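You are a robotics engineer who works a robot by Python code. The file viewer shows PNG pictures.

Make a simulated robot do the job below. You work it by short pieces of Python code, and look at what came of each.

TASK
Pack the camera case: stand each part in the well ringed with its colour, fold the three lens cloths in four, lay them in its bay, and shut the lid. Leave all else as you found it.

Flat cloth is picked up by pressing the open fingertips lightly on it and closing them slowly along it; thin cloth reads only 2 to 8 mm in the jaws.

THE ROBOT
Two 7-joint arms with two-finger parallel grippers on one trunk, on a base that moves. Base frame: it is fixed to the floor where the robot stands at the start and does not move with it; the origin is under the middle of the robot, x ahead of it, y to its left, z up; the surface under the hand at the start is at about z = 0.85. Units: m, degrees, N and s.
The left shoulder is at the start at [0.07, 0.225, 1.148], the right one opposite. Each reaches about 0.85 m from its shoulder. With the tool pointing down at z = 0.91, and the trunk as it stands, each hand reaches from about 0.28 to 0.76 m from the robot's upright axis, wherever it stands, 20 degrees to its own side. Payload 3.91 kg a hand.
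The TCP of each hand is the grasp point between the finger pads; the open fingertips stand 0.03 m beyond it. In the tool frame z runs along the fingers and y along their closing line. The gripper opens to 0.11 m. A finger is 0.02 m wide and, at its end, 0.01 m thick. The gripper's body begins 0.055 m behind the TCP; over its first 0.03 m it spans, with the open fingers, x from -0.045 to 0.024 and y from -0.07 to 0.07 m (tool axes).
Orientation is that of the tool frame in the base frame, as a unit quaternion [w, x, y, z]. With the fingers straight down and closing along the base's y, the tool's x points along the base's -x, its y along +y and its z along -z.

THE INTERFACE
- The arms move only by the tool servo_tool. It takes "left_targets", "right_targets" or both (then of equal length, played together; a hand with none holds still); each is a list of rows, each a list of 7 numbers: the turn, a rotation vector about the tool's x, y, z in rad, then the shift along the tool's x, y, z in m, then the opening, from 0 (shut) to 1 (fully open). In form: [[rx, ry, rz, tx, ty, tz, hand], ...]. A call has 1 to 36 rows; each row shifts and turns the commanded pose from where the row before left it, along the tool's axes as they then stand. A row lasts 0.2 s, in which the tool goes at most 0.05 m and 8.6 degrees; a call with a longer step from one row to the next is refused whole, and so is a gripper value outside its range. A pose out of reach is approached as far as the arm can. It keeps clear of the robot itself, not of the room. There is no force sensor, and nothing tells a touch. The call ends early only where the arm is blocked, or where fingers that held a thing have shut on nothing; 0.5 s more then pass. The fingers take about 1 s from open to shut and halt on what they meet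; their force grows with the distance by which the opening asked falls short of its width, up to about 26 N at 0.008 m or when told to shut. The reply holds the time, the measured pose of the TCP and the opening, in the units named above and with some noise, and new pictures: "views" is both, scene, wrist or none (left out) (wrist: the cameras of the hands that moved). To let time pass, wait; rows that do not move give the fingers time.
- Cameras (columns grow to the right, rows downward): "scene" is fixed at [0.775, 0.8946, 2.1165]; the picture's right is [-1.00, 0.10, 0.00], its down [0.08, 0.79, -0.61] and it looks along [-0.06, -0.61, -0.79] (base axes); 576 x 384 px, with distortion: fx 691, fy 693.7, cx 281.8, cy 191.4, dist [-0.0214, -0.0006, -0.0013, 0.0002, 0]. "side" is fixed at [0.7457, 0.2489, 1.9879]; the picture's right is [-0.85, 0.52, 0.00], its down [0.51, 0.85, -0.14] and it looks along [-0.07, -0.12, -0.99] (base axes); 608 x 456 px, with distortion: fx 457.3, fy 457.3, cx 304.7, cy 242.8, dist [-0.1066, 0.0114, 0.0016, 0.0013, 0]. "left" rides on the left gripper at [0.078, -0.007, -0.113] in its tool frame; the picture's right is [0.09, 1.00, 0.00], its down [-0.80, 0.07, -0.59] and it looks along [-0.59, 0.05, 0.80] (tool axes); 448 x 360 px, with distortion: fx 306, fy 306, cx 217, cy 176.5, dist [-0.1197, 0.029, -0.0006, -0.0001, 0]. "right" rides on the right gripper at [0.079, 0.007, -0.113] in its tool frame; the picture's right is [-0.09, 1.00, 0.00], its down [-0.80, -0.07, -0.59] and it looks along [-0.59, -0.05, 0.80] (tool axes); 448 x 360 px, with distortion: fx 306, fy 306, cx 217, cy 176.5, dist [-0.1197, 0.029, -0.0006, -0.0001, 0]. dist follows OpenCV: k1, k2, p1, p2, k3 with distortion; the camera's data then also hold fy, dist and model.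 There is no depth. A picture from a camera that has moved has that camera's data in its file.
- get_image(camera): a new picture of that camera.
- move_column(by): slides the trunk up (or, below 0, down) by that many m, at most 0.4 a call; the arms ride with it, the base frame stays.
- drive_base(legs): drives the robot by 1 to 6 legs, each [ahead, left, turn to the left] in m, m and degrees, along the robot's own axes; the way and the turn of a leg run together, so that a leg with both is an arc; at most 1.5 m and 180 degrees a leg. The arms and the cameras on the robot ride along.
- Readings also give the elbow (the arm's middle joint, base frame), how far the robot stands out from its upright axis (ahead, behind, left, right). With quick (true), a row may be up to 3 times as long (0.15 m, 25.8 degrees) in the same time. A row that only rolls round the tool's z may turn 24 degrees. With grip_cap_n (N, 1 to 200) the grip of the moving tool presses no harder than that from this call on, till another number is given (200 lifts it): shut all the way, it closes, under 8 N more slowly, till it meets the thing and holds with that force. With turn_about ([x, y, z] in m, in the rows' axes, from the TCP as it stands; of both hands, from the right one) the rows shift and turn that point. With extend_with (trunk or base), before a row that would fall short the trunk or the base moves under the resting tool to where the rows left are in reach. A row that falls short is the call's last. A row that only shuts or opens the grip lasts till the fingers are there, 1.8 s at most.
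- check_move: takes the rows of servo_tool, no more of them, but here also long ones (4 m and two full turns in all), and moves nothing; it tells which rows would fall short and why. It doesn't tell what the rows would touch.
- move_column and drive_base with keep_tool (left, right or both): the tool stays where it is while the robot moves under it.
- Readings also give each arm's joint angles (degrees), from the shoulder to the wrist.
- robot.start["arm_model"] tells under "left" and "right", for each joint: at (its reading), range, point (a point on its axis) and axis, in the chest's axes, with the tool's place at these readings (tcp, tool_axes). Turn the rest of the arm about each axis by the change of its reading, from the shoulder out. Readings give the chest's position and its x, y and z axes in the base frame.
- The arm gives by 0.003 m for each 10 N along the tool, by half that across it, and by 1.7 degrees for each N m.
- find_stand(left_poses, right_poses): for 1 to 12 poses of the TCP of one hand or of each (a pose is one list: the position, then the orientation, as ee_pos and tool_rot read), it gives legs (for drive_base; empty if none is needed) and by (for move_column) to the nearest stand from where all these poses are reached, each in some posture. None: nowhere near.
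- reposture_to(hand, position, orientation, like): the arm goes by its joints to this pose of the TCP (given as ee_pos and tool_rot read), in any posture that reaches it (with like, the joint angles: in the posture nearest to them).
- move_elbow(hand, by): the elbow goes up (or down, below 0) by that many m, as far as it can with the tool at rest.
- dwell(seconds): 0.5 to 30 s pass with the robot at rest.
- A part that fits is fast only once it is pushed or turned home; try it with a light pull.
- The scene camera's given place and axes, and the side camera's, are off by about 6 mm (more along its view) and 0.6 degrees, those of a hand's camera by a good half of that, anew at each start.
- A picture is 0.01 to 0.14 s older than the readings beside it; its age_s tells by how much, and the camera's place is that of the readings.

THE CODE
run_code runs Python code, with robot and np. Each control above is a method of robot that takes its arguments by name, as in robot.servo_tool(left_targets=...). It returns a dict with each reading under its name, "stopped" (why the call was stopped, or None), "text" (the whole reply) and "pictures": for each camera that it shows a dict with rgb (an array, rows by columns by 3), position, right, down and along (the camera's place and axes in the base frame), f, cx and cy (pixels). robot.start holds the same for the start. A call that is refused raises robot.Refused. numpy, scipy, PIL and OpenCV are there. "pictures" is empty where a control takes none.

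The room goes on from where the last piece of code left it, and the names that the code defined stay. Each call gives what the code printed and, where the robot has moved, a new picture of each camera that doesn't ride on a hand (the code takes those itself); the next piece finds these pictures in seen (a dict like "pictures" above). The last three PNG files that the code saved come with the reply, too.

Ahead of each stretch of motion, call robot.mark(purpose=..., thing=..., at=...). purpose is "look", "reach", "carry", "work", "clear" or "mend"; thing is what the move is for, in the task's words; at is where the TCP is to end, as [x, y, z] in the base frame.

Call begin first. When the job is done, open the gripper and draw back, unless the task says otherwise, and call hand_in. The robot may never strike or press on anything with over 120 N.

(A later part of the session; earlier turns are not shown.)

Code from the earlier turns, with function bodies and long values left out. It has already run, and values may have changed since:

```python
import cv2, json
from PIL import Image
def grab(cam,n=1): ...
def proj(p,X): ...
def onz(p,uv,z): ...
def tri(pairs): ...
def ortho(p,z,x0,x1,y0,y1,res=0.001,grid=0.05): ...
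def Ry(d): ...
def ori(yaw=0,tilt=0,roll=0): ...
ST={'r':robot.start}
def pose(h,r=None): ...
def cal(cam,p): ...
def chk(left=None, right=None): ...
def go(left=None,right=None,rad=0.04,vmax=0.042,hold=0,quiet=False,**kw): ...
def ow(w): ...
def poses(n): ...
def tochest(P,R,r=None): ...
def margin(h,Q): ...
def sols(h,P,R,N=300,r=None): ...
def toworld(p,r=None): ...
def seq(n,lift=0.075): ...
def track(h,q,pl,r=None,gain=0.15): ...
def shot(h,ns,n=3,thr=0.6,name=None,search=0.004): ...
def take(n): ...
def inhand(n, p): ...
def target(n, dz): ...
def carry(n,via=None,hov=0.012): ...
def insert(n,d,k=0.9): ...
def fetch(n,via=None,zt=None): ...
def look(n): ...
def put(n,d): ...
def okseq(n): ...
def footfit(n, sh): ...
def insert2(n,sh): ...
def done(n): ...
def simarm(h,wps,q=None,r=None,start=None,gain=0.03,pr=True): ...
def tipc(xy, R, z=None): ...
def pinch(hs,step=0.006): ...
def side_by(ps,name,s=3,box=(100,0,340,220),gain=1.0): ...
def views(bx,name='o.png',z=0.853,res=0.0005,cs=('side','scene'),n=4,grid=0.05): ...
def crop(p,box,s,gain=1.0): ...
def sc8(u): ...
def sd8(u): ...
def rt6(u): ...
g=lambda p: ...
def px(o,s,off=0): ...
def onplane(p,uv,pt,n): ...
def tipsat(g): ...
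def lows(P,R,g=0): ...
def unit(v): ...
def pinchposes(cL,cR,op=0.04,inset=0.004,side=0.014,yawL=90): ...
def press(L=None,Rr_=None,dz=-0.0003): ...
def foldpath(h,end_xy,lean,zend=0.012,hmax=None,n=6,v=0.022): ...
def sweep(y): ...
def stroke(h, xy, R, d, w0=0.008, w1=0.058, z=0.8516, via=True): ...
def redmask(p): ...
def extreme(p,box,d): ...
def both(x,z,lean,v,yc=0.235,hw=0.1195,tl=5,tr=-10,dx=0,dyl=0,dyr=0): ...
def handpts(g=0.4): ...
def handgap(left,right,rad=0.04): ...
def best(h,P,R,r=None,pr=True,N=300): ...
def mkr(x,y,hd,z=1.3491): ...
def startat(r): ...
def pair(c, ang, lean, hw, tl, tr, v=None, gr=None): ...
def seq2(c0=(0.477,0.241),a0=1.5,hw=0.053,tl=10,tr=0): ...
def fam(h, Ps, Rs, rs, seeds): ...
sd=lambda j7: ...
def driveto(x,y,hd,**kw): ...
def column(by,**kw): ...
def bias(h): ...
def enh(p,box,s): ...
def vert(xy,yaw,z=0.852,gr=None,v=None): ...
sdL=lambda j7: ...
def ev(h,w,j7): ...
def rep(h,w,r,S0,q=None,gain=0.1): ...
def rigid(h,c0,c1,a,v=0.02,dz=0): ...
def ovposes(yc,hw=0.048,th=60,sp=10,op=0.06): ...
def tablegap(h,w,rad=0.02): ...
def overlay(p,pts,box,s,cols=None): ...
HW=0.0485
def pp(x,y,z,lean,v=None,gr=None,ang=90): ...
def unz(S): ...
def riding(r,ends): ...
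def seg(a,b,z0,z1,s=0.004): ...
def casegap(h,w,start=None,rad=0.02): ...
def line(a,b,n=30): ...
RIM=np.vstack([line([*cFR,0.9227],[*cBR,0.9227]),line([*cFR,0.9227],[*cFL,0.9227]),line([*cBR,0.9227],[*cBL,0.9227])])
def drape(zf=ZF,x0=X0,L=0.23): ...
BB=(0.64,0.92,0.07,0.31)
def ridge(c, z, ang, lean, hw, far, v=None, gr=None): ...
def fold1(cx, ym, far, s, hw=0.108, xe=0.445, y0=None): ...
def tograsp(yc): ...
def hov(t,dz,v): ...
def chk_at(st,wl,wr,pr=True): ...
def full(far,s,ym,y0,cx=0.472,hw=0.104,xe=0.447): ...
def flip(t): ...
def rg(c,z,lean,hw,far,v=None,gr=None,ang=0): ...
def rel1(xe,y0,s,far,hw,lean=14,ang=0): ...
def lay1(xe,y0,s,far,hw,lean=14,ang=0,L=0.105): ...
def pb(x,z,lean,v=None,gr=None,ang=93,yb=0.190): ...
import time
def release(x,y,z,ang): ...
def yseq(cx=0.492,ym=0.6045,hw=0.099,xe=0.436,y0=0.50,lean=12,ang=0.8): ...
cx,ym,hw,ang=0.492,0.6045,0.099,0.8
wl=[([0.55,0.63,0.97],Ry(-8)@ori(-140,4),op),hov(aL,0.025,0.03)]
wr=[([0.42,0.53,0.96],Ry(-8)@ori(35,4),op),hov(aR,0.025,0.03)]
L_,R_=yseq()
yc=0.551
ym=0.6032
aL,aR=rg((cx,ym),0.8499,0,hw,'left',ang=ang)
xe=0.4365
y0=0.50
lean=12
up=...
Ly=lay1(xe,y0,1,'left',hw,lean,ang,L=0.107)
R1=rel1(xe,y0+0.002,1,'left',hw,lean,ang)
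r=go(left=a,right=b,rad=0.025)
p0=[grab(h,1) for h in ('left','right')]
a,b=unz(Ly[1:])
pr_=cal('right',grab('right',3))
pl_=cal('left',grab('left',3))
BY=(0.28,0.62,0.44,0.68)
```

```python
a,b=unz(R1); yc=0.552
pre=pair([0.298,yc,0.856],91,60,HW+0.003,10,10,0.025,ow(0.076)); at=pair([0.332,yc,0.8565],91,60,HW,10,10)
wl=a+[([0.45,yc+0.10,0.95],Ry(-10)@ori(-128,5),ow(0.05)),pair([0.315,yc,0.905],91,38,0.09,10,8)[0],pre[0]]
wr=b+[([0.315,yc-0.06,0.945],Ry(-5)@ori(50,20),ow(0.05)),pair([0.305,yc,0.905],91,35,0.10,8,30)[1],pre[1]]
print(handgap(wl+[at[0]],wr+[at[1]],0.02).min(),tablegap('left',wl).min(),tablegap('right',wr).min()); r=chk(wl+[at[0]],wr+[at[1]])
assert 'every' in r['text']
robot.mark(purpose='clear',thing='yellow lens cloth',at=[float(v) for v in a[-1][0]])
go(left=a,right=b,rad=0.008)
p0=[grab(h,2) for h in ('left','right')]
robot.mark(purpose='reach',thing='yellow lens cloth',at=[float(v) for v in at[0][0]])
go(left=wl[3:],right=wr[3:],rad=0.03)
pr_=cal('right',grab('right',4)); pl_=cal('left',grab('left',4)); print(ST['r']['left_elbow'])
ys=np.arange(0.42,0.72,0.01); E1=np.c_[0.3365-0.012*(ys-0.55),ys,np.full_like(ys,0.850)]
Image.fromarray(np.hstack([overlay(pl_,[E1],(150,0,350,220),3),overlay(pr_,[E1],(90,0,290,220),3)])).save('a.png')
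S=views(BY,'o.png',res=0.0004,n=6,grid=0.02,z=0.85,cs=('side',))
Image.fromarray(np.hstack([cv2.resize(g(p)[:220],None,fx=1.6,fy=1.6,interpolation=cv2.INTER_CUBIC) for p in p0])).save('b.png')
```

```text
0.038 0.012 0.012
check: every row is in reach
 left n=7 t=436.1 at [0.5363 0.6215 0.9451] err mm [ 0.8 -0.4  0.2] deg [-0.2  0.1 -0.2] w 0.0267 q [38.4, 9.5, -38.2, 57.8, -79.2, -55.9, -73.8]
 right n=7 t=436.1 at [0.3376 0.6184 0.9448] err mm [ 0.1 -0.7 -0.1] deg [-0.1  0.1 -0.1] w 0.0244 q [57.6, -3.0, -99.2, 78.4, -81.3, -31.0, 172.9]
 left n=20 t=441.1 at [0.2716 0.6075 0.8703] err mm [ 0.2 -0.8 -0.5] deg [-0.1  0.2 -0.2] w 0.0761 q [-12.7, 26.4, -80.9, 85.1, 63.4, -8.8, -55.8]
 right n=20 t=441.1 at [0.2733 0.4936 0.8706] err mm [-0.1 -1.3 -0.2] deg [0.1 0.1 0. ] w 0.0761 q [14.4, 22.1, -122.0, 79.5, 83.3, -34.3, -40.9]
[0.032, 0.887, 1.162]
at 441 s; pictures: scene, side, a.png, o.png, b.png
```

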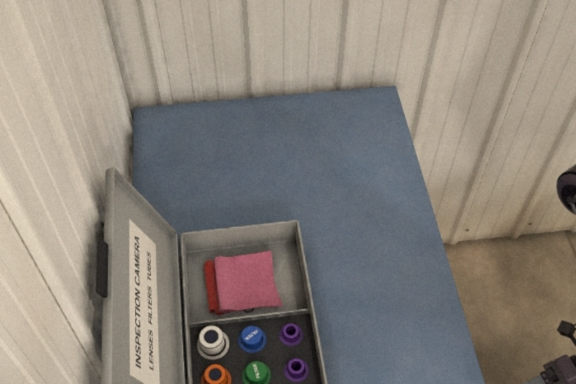

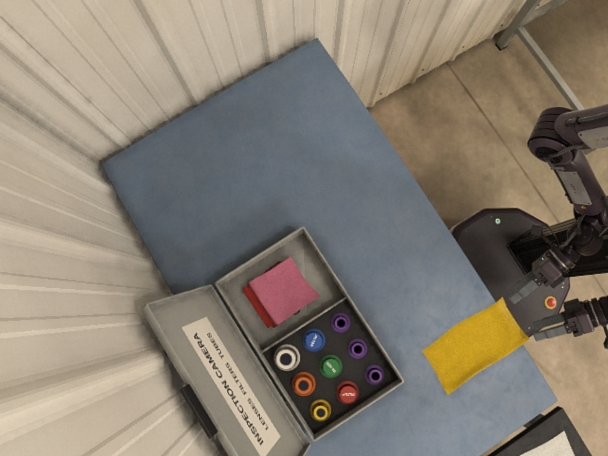

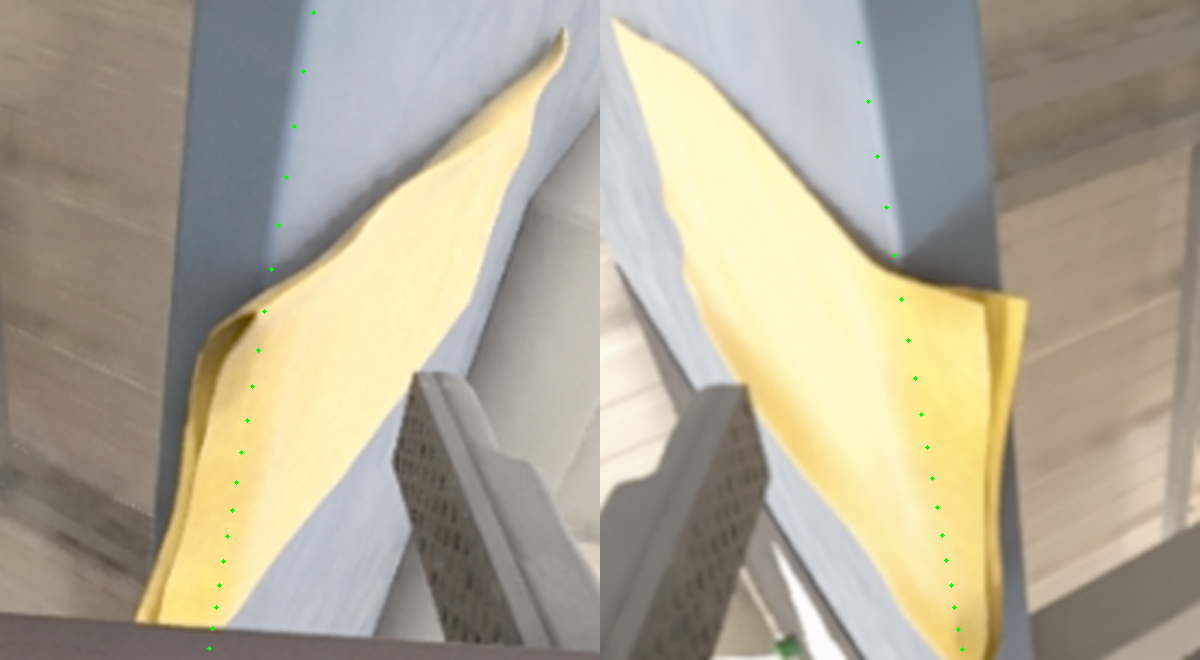

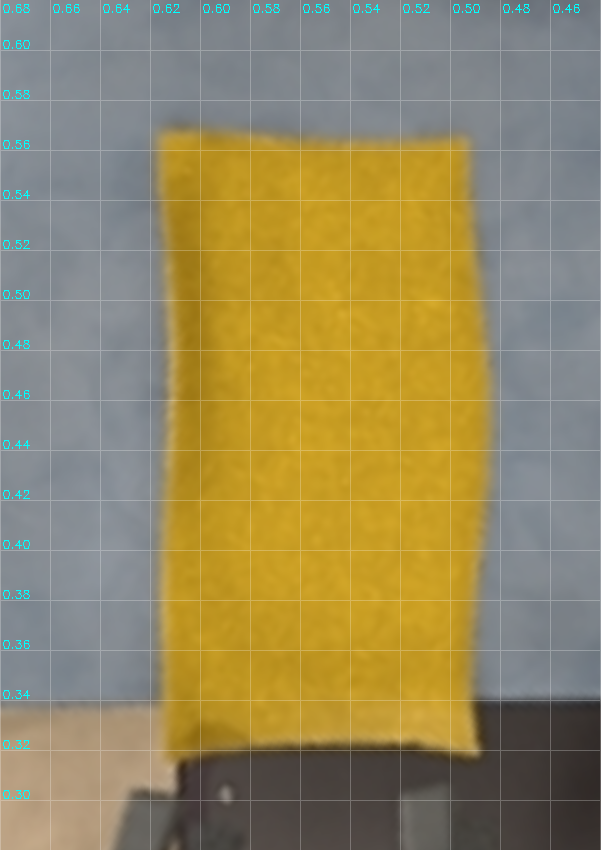

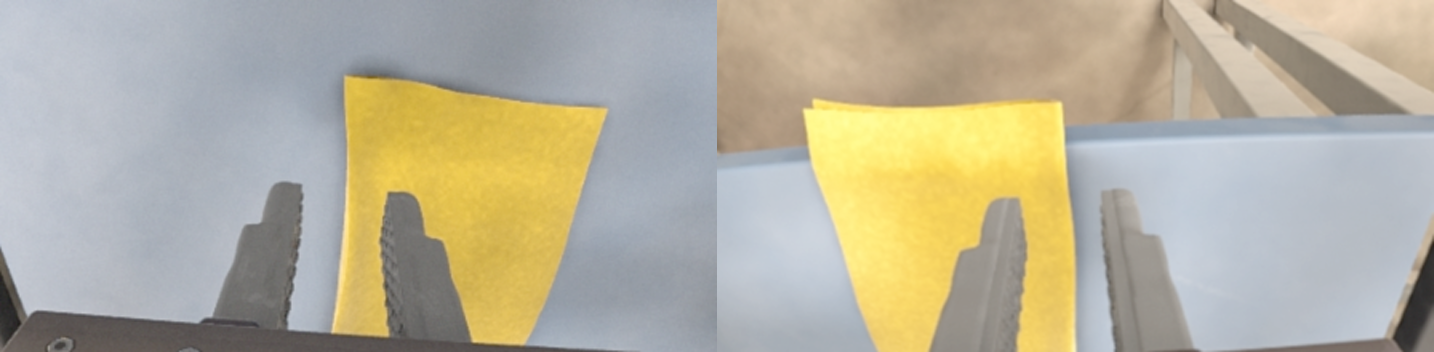

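```python
ps=S['side']; uv=proj(ps,np.array([[0.318,0.488,0.85]]))[0]; c=tri([(pr_,(232,99.7)),(ps,uv)]); print(c)
mid=pair([0.314,yc,0.8525],90.7,60,HW+0.001,10,10,0.012,ow(0.076)); at=pair([0.3335,yc,0.8565],90.7,60,HW,10,10,0.010,ow(0.076))
Pc=np.array([0.3335,0,0.8565]); d=c[0]-Pc; print('corner: depth in the jaws',-(d[0]*0.866-d[2]*0.5),' above lower pad',d[0]*0.5+d[2]*0.866+0.038)
r=chk(*unz([mid,at])); assert 'every' in r['text']
a,b=unz([mid,at]); go(left=a,right=b,rad=0.01)
p0=[grab(h,1) for h in ('left','right')]
pinch(['left','right'],step=0.016)
p1=[grab(h,2) for h in ('left','right')]
Image.fromarray(np.vstack([np.hstack([crop(dict(rgb=g(p)),(110,40,330,220),3) for p in pp]) for pp in (p0,p1)])).save('a.png')
```

```text
(array([0.3122, 0.4918, 0.836 ]), [array([ 0. , -1.8]), array([0.4, 0.2])])
corner: depth in the jaws 0.008225403051469085  above lower pad 0.009561763506349165
check: every row is in reach
 left n=5 t=443.3 at [0.3078 0.605  0.8703] err mm [ 0.5 -0.4 -1. ] deg [-0.1  0.2  0.1] w 0.0761 q [-9.3, 25.9, -79.0, 84.9, 59.7, -11.4, -55.2]
 right n=5 t=443.3 at [0.3087 0.4972 0.8709] err mm [ 0.1 -0.8 -0.4] deg [0.  0.1 0.3] w 0.0761 q [12.0, 24.7, -110.7, 80.9, 74.4, -29.5, -42.2]
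 pinch left w 0.0023 err [ 0.2 -0.8 -0.5] t 445.7 None
 pinch right w 0.0021 err [-0.1 -1.2  0. ] t 445.7 None
at 446 s; pictures: scene, side, a.png
```

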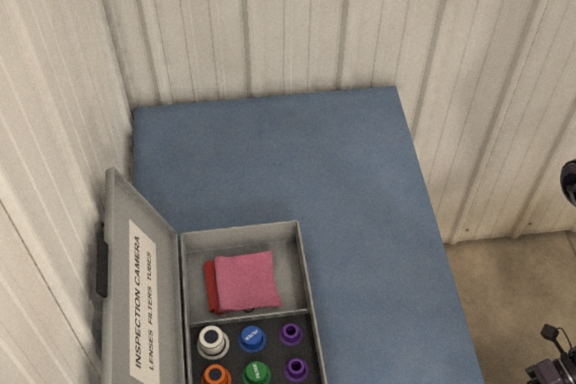

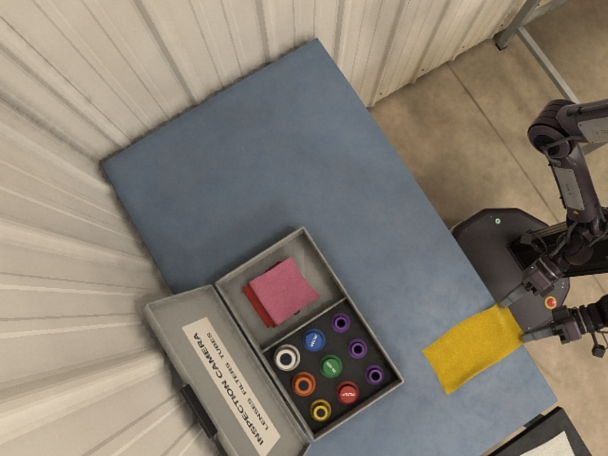

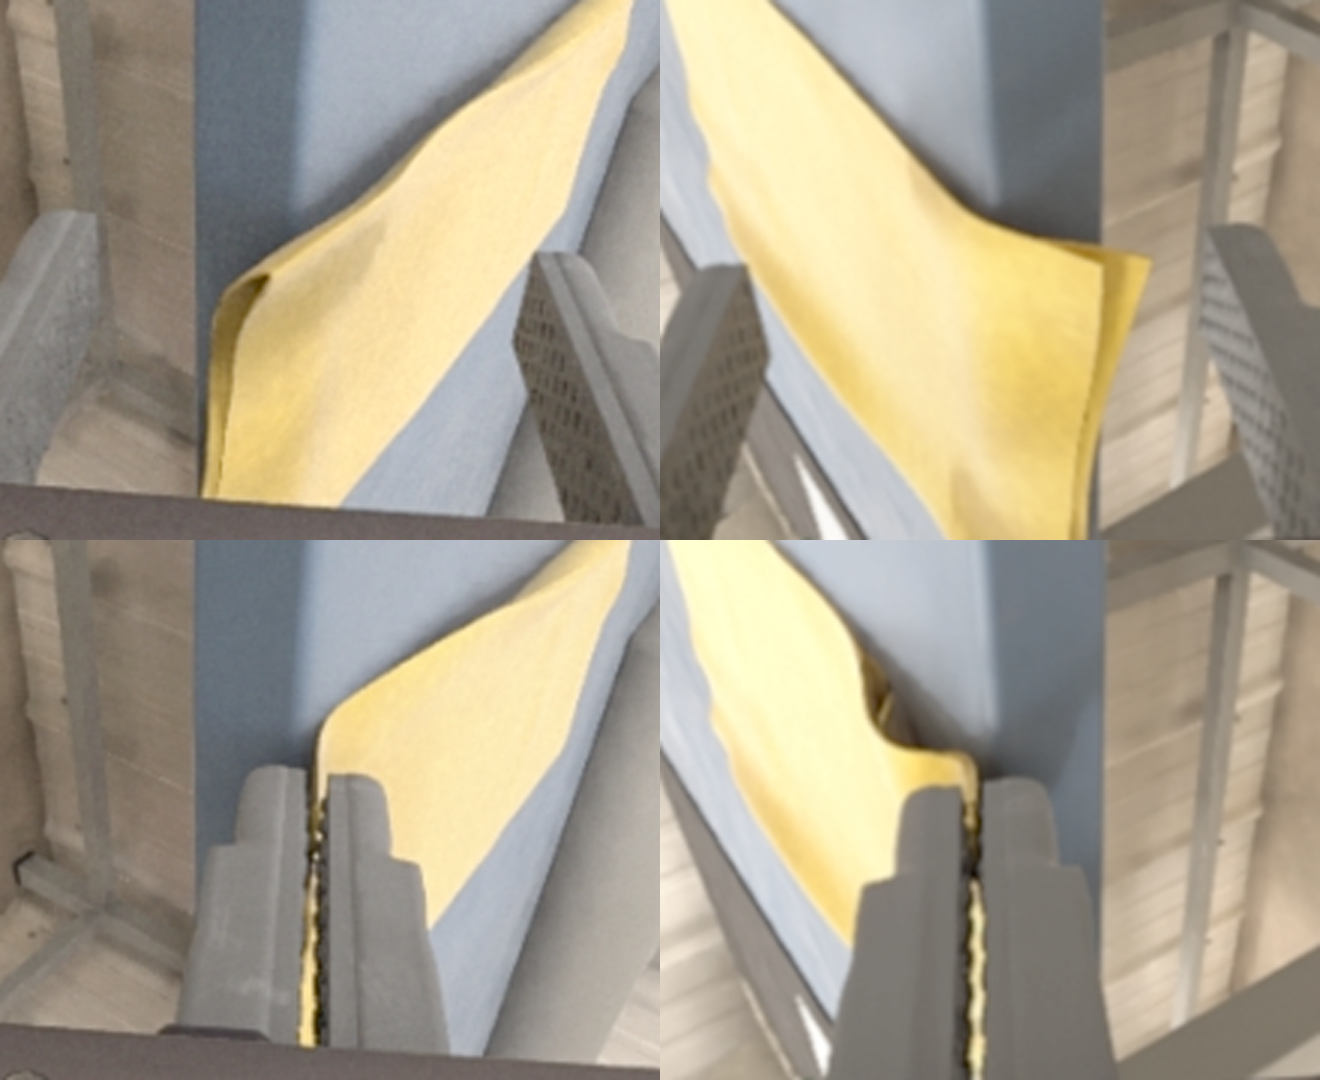

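```python
def py(x,y,z,lean,v=None,ang=90.7): return pair([x,y,z],ang,lean,HW,10,10,v)
lift=[py(0.336,yc,0.872,60,0.01),py(0.372,yc,0.945,54,0.022),py(0.455,yc-0.005,1.06,46,0.03),py(0.515,yc-0.02,1.14,42,0.03),py(0.53,yc-0.03,1.19,42,0.025)]
wl,wr=unz(lift); r=chk(wl,wr); assert 'every' in r['text']
robot.mark(purpose='carry',thing='yellow lens cloth',at=[float(v) for v in wl[-1][0]])
go(left=wl[:2],right=wr[:2],rad=0.03)
p1=[grab(h,2) for h in ('left','right')]
Image.fromarray(np.hstack([crop(dict(rgb=g(p)),(90,0,350,220),3) for p in p1])).save('a.png')
```

```text
check: every row is in reach
 left n=7 t=448.1 at [0.3477 0.6049 0.9616] err mm [ 0.3 -0.5 -0.8] deg [-0.1 -0.3  0.2] w 0.0023 q [-6.9, 34.0, -75.4, 109.2, 57.0, -28.7, -66.2]
 right n=7 t=448.1 at [0.3492 0.4973 0.9614] err mm [ 0.4 -0.7 -1. ] deg [ 0.  -0.   0.1] w 0.0021 q [13.3, 35.5, -99.0, 107.5, 67.6, -38.4, -56.9]
at 448 s; pictures: scene, side, a.png
```

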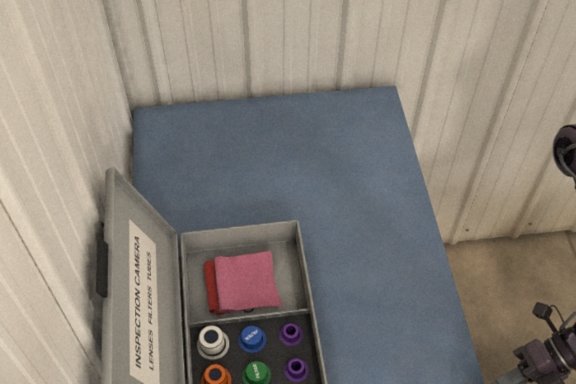

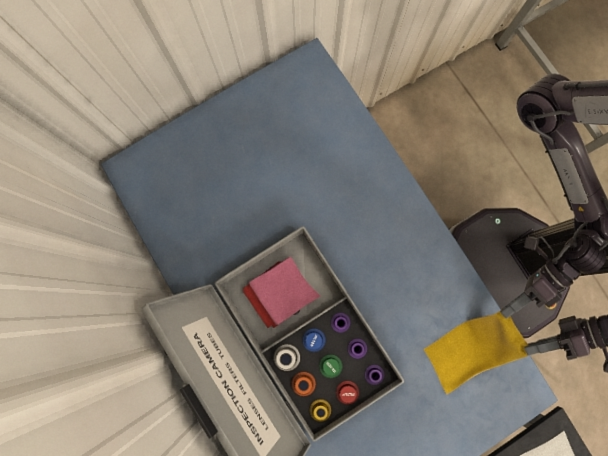

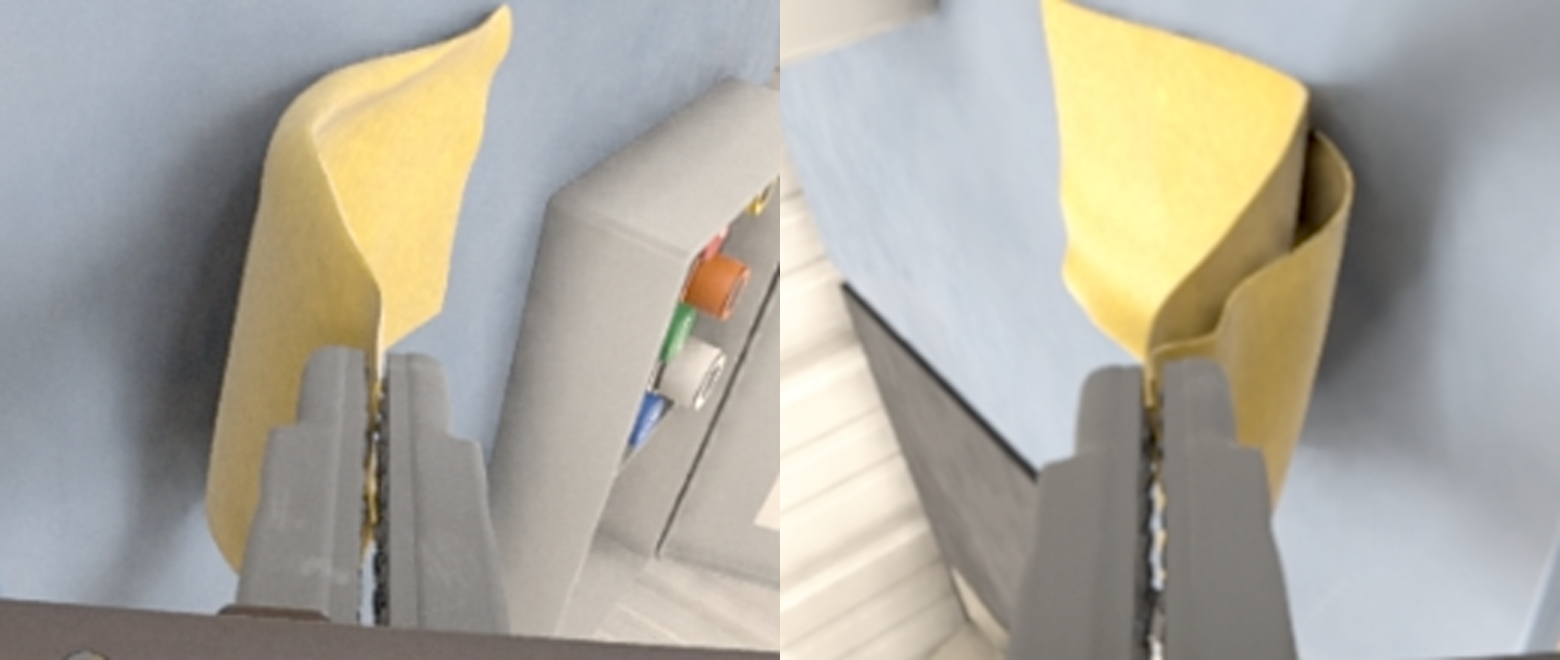

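```python
go(left=wl[2:],right=wr[2:],rad=0.03)
pr_=cal('right',grab('right',1)); pl_=cal('left',grab('left',1)); print(onz(pl_,(70,6),0.955))
Image.fromarray(np.hstack([cv2.resize(g(p)[:260],None,fx=1.7,fy=1.7,interpolation=cv2.INTER_CUBIC) for p in (pl_,pr_)])).save('a.png')
T=[pb(0.674,1.125,27,0.02),pb(0.674,1.098,23,0.008),pb(0.738,1.08,22,0.010),pb(0.79,1.075,22,0.01),pb(0.853,0.995,18,0.016),pb(0.797,0.945,15),pb(0.743,0.894,12)]
chk_at((0.18,0.215,0,1.433),*unz(T))
r=mkr(0.18,0.215,0,1.433); o,W=rep('right',unz(T)[1],r,startat(r))
```

```text
left n=12 t=451.1 at [0.5095 0.5752 1.2111] err mm [-0.1 -0.3 -0.9] deg [ 0.2 -0.1 -0. ] w 0.0023 q [18.7, 15.9, -46.5, 124.5, 28.6, -89.8, -70.7]
 right n=12 t=451.1 at [0.5118 0.4676 1.2112] err mm [ 0.9 -0.5 -0.8] deg [-0.2 -0.1  0.2] w 0.0021 q [2.1, 1.6, -16.2, 129.5, -21.2, -87.9, -55.8]
[[0.5427 0.5712 0.955 ]]
(0.18, 0.215, 0, 1.433) right hand would fall short: row 4, 5, 6, 7 (row 4: the arm would meet the robot's body; short by 0.052 m and 0.0 degrees)
   right err 0.0001 margin [ 67.  12. 138.  24.  62.  19. 101.] elbow y -0.0 0.05 chest 0.039 end [ 17.  -6.  -7.  67. -17. -72. -69.] wrist [0.703 0.098 1.106]
at 452 s; pictures: scene, side, a.png
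```

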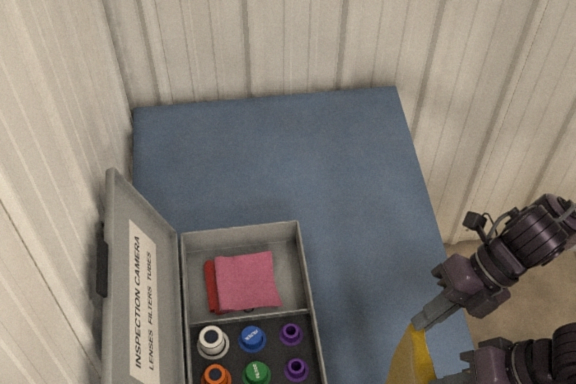

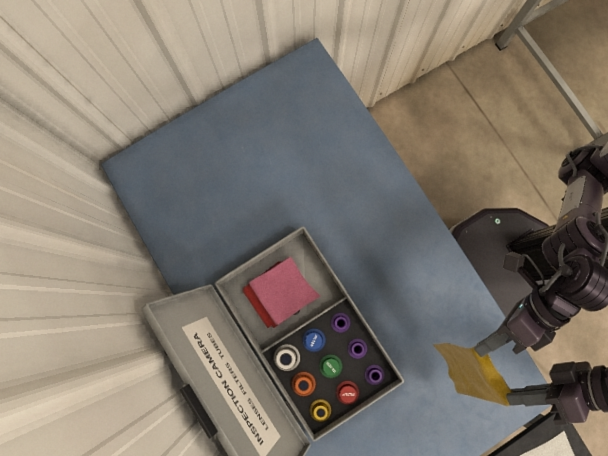

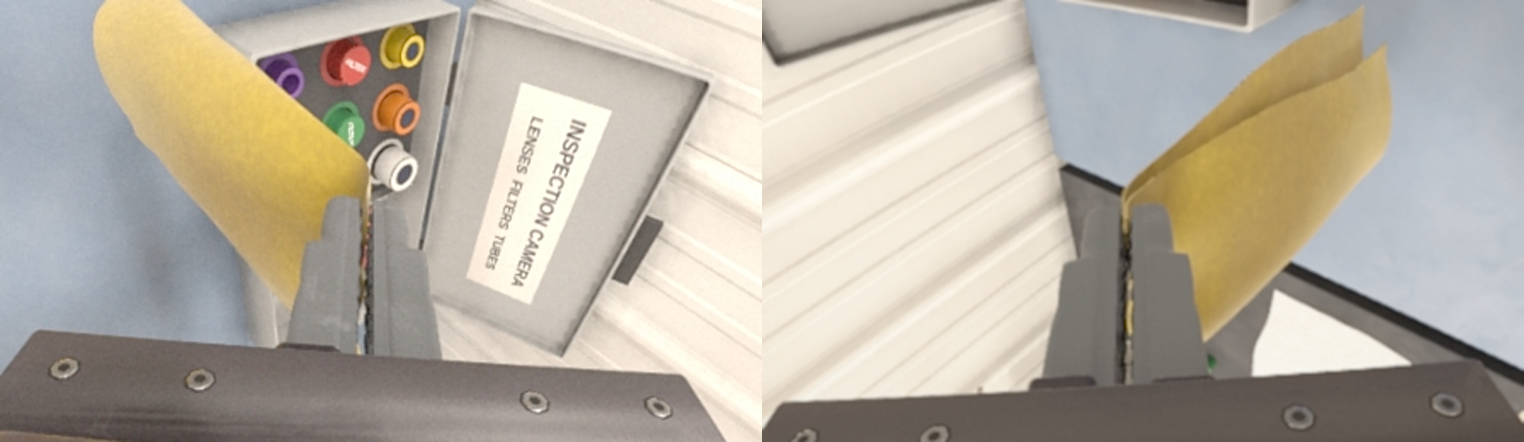

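```python
def Tq(l1=27): return [pb(0.674,1.125,l1+3,0.02),pb(0.674,1.095,l1,0.008),pb(0.73,1.093,l1-1,0.010),pb(0.785,1.09,l1-2,0.01),pb(0.853,0.995,19,0.016),pb(0.797,0.945,15),pb(0.745,0.894,12),pb(0.72,0.90,12)]
for st in [(0.18,0.215,0,1.433),(0.18,0.235,0,1.433),(0.18,0.25,0,1.433),(0.17,0.22,-3,1.433),(0.19,0.235,0,1.433),(0.18,0.20,3,1.433)]:
    for l1 in (25,30):
        print(l1,end=' '); chk_at(st,*unz(Tq(l1)))
```

```text
25 (0.18, 0.215, 0, 1.433) right hand would fall short: row 4, 5, 6, 7, 8 (row 4: the arm would meet the robot's body; short by 0.037 m and 0.0 degrees)
30 (0.18, 0.215, 0, 1.433) every row is in reach
25 (0.18, 0.235, 0, 1.433) right hand would fall short: row 4, 5, 6, 7, 8 (row 4: the arm would meet the robot's body; short by 0.028 m and 0.0 degrees)
30 (0.18, 0.235, 0, 1.433) right hand would fall short: row 4, 5, 6, 7, 8 (row 4: the arm would meet the robot's body; short by 0.046 m and 0.0 degrees)
25 (0.18, 0.25, 0, 1.433) right hand would fall short: row 4, 5, 6, 7, 8 (row 4: the arm would meet the robot's body; short by 0.019 m and 0.0 degrees)
30 (0.18, 0.25, 0, 1.433) right hand would fall short: row 4, 5, 6, 7, 8 (row 4: the arm would meet the robot's body; short by 0.056 m and 0.0 degrees)
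25 (0.17, 0.22, -3, 1.433) right hand would fall short: row 3, 4, 5, 6, 7, 8 (row 3: the arm would meet the robot's body; short by 0.01 m and 0.0 degrees)
30 (0.17, 0.22, -3, 1.433) every row is in reach
25 (0.19, 0.235, 0, 1.433) right hand would fall short: row 4, 5, 6, 7, 8 (row 4: the arm would meet the robot's body; short by 0.009 m and 0.0 degrees)
30 (0.19, 0.235, 0, 1.433) right hand would fall short: row 4, 5, 6, 7, 8 (row 4: the arm would meet the robot's body; short by 0.037 m and 0.0 degrees)
25 (0.18, 0.2, 3, 1.433) left hand would fall short: row 4, 5, 6, 7, 8 (row 4: the arm would meet the robot's body; short by 0.033 m and 0.0 degrees) | right hand would fall short: row 4, 5, 6, 7, 8 (row 4: the arm would meet the robot's body; short by 0.019 m and 0.0 degrees)
30 (0.18, 0.2, 3, 1.433) every row is in reach
at 452 s; pictures: scene, side
```

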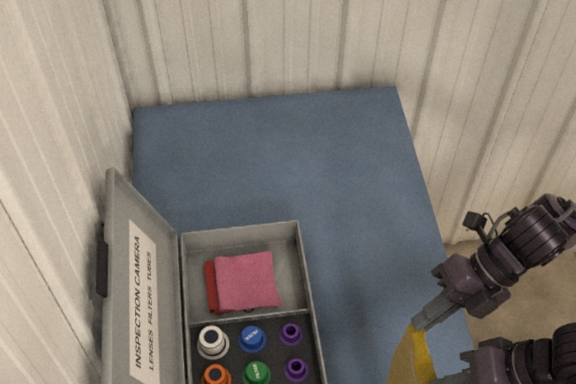

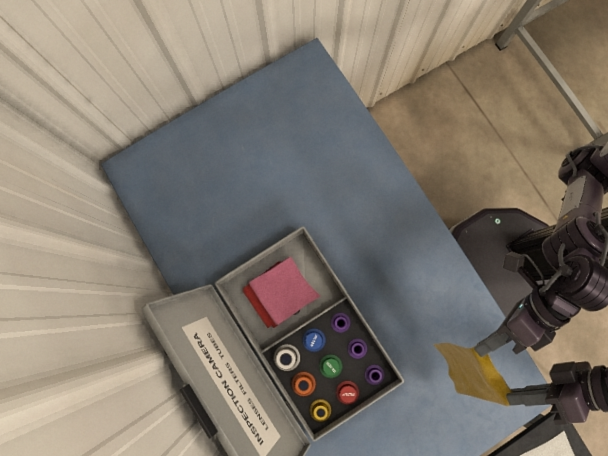

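```python
robot.mark(purpose='carry',thing='yellow lens cloth',at=[0.665,0.24,1.21])
driveto(0.175,0.21,-0.5)
time.sleep(2.0)
print('tips',[pose(h)[0]+pose(h)[1][:,2]*0.03 for h in ('left','right')],ST['r']['right_elbow'],ST['r']['left_elbow'])
pr_=cal('right',grab('right',1)); pl_=cal('left',grab('left',1)); pc=cal('scene',grab('scene',2)); ps=cal('side',grab('side',2))
Image.fromarray(np.hstack([overlay(p,[RIM],(0,0,448,220),2) for p in (pl_,pr_)])).save('a.png')
Image.fromarray(np.hstack([crop(dict(rgb=g(ps)),(255,205,365,315),6),crop(dict(rgb=g(pc)),(225,185,335,295),6)])).save('b.png')
r=chk(*unz(Tq(30)))
```

```text
base [0.1733, 0.2091, -0.3] None t 455.0
tips [array([0.683 , 0.2322, 1.1889]), array([0.684 , 0.1352, 1.189 ])] [0.274, -0.013, 1.134] [0.353, 0.508, 1.161]
check: every row is in reach
at 456 s; pictures: scene, side, a.png, b.png
```

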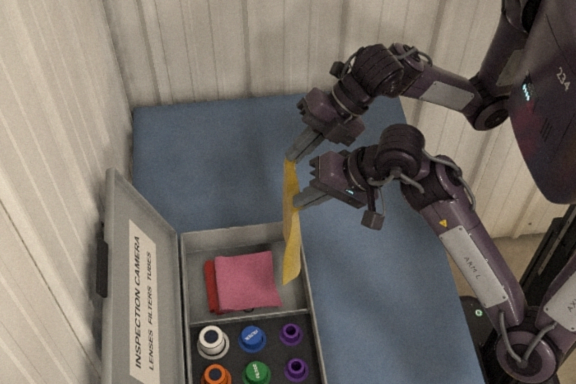

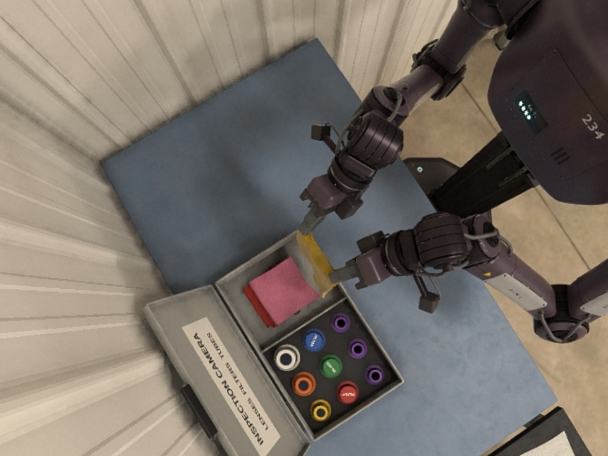

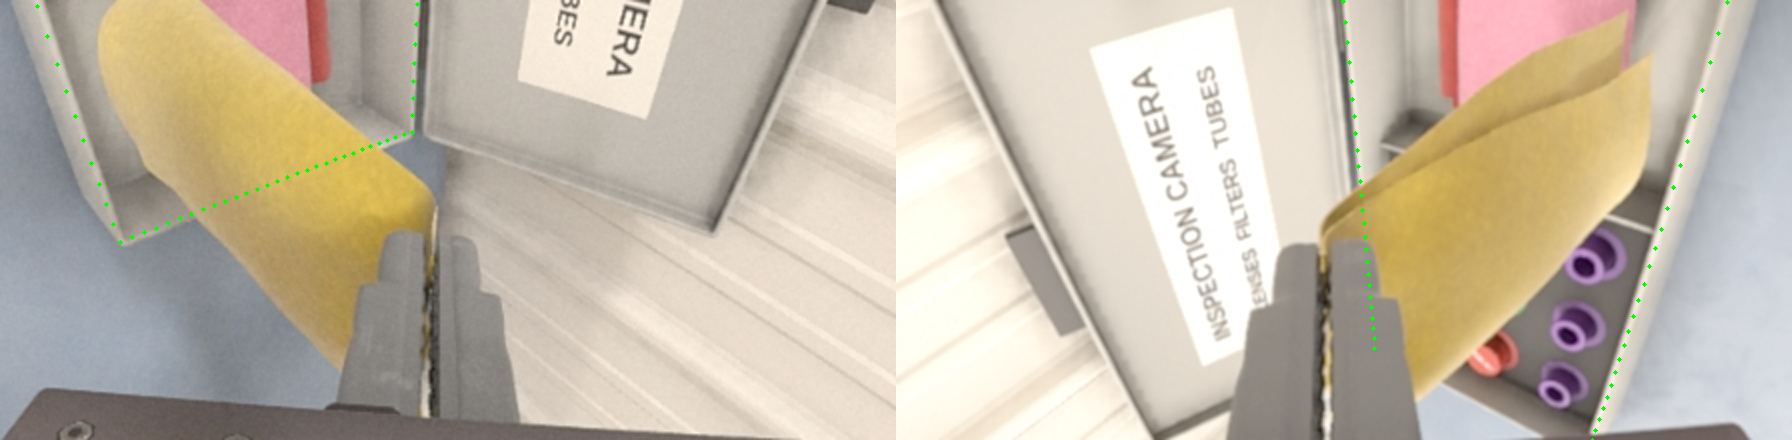

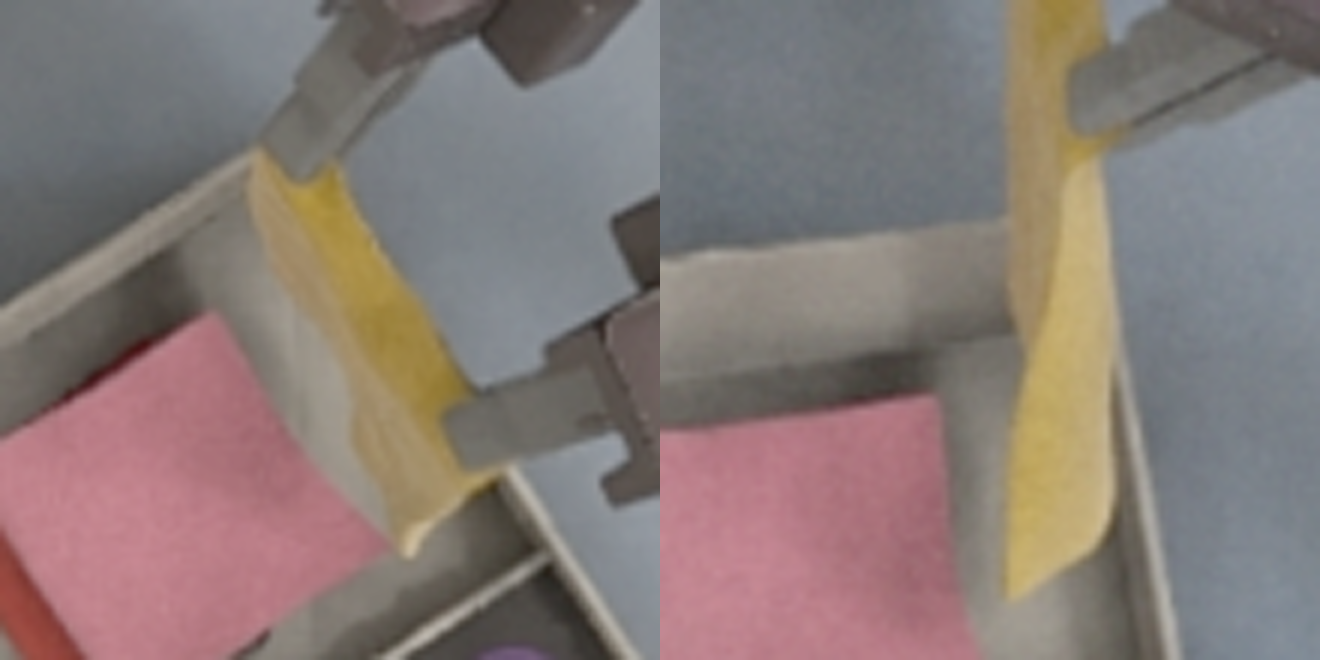

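```python
print('spine end',tri([(ps,(323,297.6)),(pc,(282.6,284.6))]))
for uv in [(365.5,5),(378,26.5)]:
    for z in (0.945,0.955,0.965): print(uv,onz(pr_,uv,z))
print('left cam right corner',[onz(pl_,(72.5,82),z) for z in (0.945,0.955,0.965)])
print(tri([(pr_,(378,26.5)),(pl_,(72.5,82))]))
```

```text
spine end (array([0.709 , 0.2564, 0.9544]), [array([-0.1,  0.1]), array([ 0.2, -0. ])])
(365.5, 5) [[0.6992 0.1389 0.945 ]]
(365.5, 5) [[0.6961 0.1357 0.955 ]]
(365.5, 5) [[0.693  0.1326 0.965 ]]
(378, 26.5) [[0.6822 0.1565 0.945 ]]
(378, 26.5) [[0.6796 0.1528 0.955 ]]
(378, 26.5) [[0.677  0.1492 0.965 ]]
left cam right corner [array([[0.6839, 0.1484, 0.945 ]]), array([[0.6812, 0.154 , 0.955 ]]), array([[0.6784, 0.1595, 0.965 ]])]
(array([0.6807, 0.1534, 0.9537]), [array([-0.8, -0.1]), array([-0.7,  0.1])])
at 456 s; pictures: none, as the robot has not moved
```

```python
def pq(x,z,lean,v=None): return pair([x,0.184+(x-0.75)*0.02,z],91,lean,HW,10,10,v)
T=[pq(0.688,1.13,33,0.02),pq(0.689,1.097,30,0.008),pq(0.735,1.095,29,0.008),pq(0.785,1.092,28,0.008)]
nxt=[pq(0.86,1.0,19,0.016),pq(0.81,0.95,15),pq(0.755,0.897,12)]
r=chk(*unz(T+nxt)); assert 'every' in r['text']
robot.mark(purpose='work',thing='yellow lens cloth',at=[float(v) for v in nxt[-1][0][0]])
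a,b=unz(T); go(left=a,right=b,rad=0.008)
pr_=cal('right',grab('right',3)); pl_=cal('left',grab('left',3)); pc=cal('scene',grab('scene',8)); ps=cal('side',grab('side',8))
Image.fromarray(np.hstack([cv2.resize(g(p)[:260],None,fx=1.7,fy=1.7,interpolation=cv2.INTER_CUBIC) for p in (pl_,pr_)])).save('a.png')
Image.fromarray(np.hstack([enh(pc,(205,235,305,325),7),enh(ps,(245,240,345,330),7)])).save('b.png')
```

```text
check: every row is in reach
 left n=20 t=461.1 at [0.7699 0.238  1.1175] err mm [-0.3 -0.2 -0.6] deg [ 0.2 -0.2 -0. ] w 0.0023 q [19.7, -6.3, -21.6, 92.9, 3.2, -83.7, -71.9]
 right n=20 t=461.1 at [0.7714 0.1307 1.1178] err mm [-0.7 -0.1 -0.3] deg [-0.1  0.3 -0.2] w 0.0021 q [17.8, -7.4, -7.0, 95.6, -21.8, -85.1, -63.7]
at 461 s; pictures: scene, side, a.png, b.png
```

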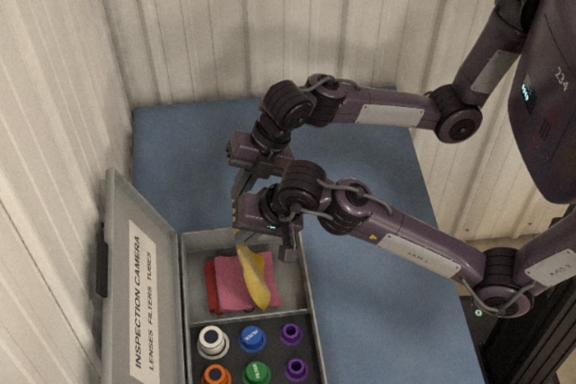

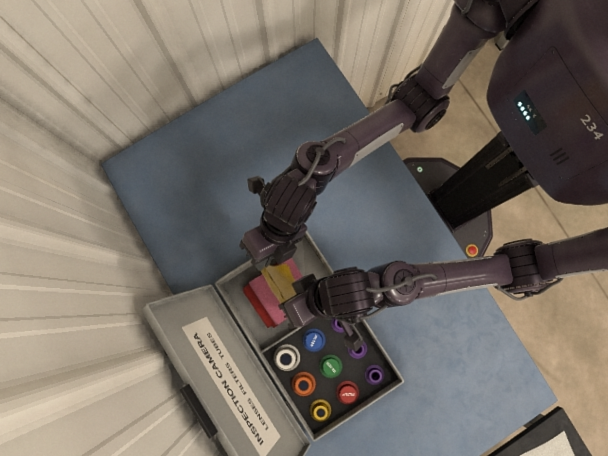

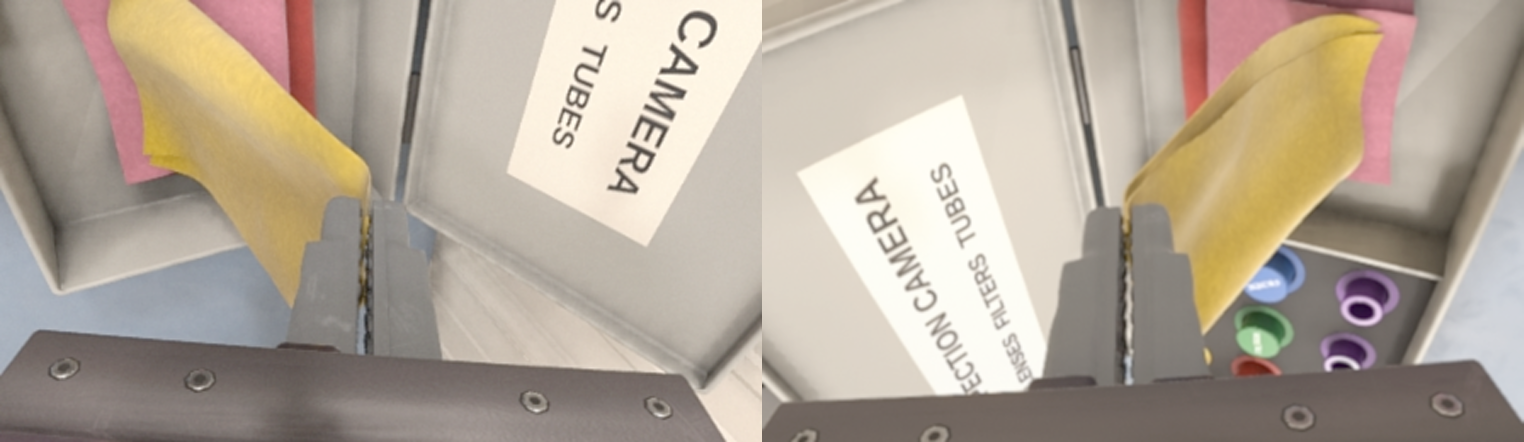

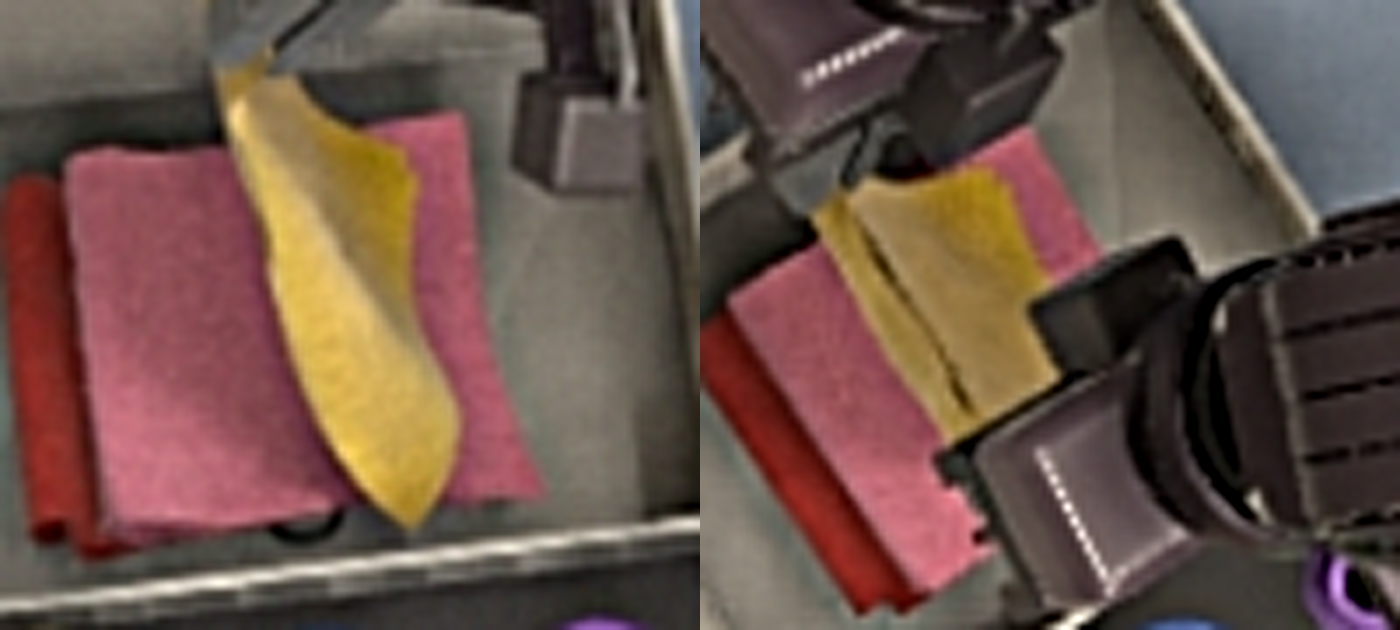

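```python
T=[pq(0.812,1.066,25,0.010),pq(0.868,0.996,19,0.014)]
r=chk(*unz(T)); print(casegap('right',unz(T)[1])[1]); assert 'every' in r['text']
a,b=unz(T); go(left=a,right=b,rad=0.015)
pr_=cal('right',grab('right',3)); pl_=cal('left',grab('left',3)); pc=cal('scene',grab('scene',6)); ps=cal('side',grab('side',6))
Image.fromarray(np.hstack([cv2.resize(g(p)[:260],None,fx=1.7,fy=1.7,interpolation=cv2.INTER_CUBIC) for p in (pl_,pr_)])).save('a.png')
Image.fromarray(np.hstack([ortho(dict(p,rgb=g(p)),0.875,*BB,0.0005,0.02) for p in (ps,pl_,pc)])).save('o.png')
```

```text
check: every row is in reach
0.044
 left n=12 t=464.1 at [0.8569 0.2392 1.0242] err mm [-0.5 -0.7  0.3] deg [ 0.1 -0.4  0.1] w 0.0021 q [38.3, -12.6, -9.6, 51.4, -1.5, -69.7, -74.2]
 right n=12 t=464.1 at [0.8581 0.132  1.0243] err mm [-1.2 -0.5  0.4] deg [-0.3 -0.  -0.2] w 0.0021 q [37.6, -6.5, -5.8, 54.2, -18.1, -71.1, -66.3]
at 464 s; pictures: scene, side, a.png, o.png
```

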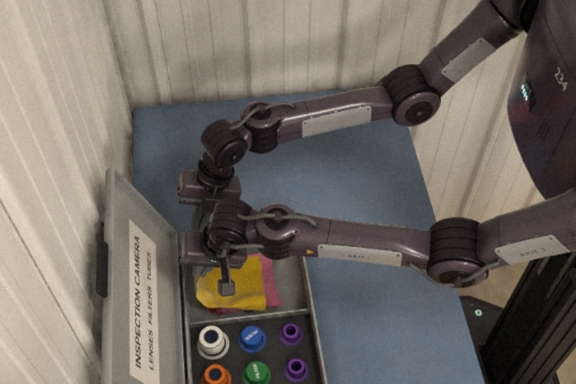

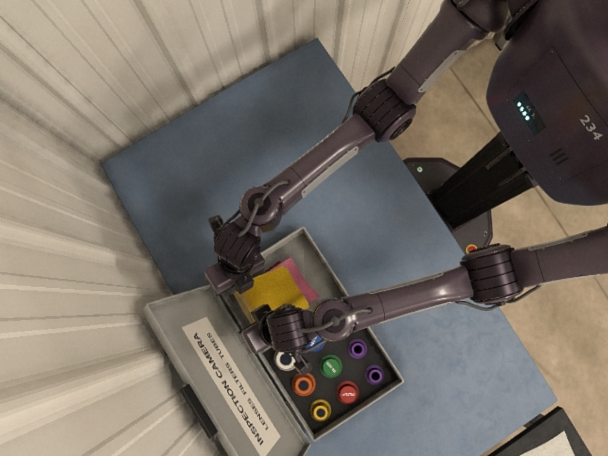

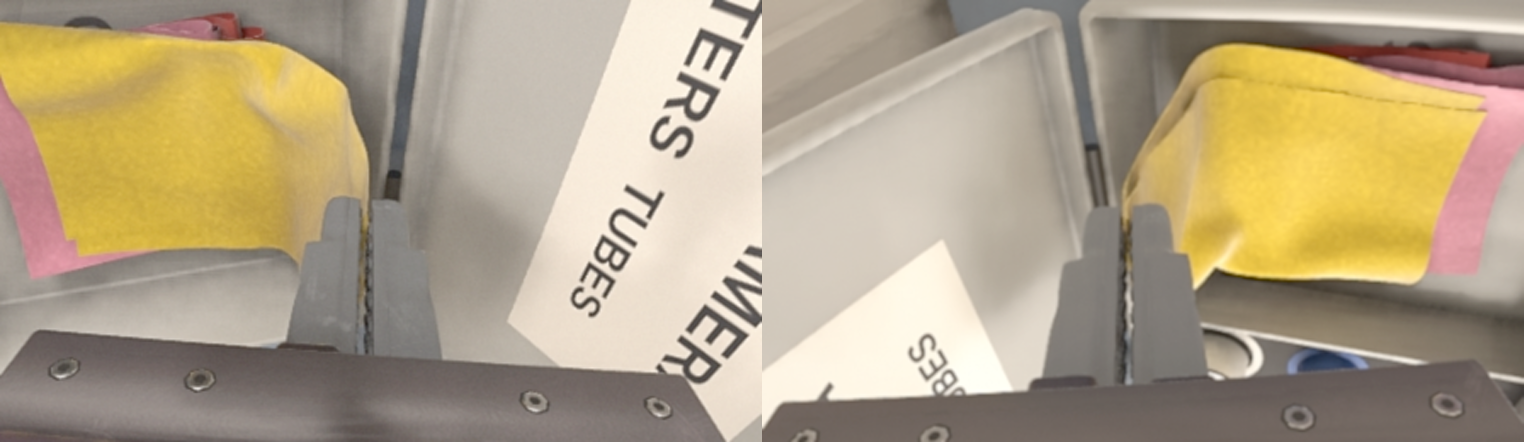

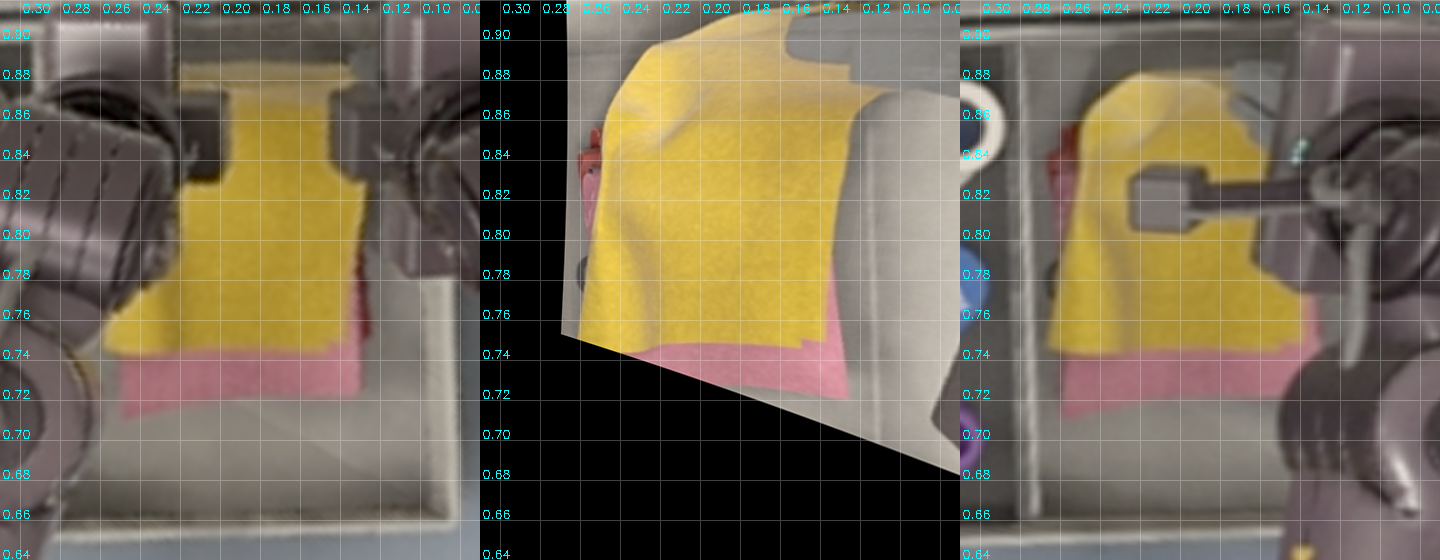

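```python
B=[pair([0.818,0.191,0.946],89.5,15,HW,10,10,0.014),pair([0.763,0.197,0.893],88,12,HW,10,10,0.010)]
bl_,br_=unz(B); r=chk(bl_,br_); print(casegap('left',bl_),casegap('right',br_)); assert 'every' in r['text']
go(left=bl_,right=br_,rad=0.015)
pr_=cal('right',grab('right',3)); pl_=cal('left',grab('left',3)); pc=cal('scene',grab('scene',4)); ps=cal('side',grab('side',4))
Image.fromarray(np.hstack([cv2.resize(g(p)[:260],None,fx=1.7,fy=1.7,interpolation=cv2.INTER_CUBIC) for p in (pl_,pr_)])).save('a.png')
Image.fromarray(np.hstack([ortho(dict(p,rgb=g(p)),0.878,*BB,0.0005,0.02) for p in (ps,pl_,pc)])).save('o.png')
```

```text
check: every row is in reach
(array([0.074, 0.067, 0.064, 0.062, 0.058, 0.051, 0.046, 0.041, 0.037, 0.033, 0.031, 0.029, 0.027, 0.025]), np.float64(0.045)) (array([0.067, 0.059, 0.052, 0.045, 0.039, 0.036, 0.034, 0.034, 0.034, 0.033, 0.033, 0.033, 0.033, 0.033]), np.float64(0.047))
 left n=14 t=467.5 at [0.7587 0.2508 0.922 ] err mm [-0.  -0.1  0.1] deg [-0.   0.   0.2] w 0.0021 q [22.8, -8.1, -12.1, 59.3, -12.6, -68.8, -66.3]
 right n=14 t=467.5 at [0.7538 0.143  0.9222] err mm [-1.2 -0.5  0.3] deg [-0.1 -0.1  0.2] w 0.0021 q [20.1, -5.8, -9.9, 63.7, -14.7, -69.8, -64.0]
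at 468 s; pictures: scene, side, a.png, o.png
```

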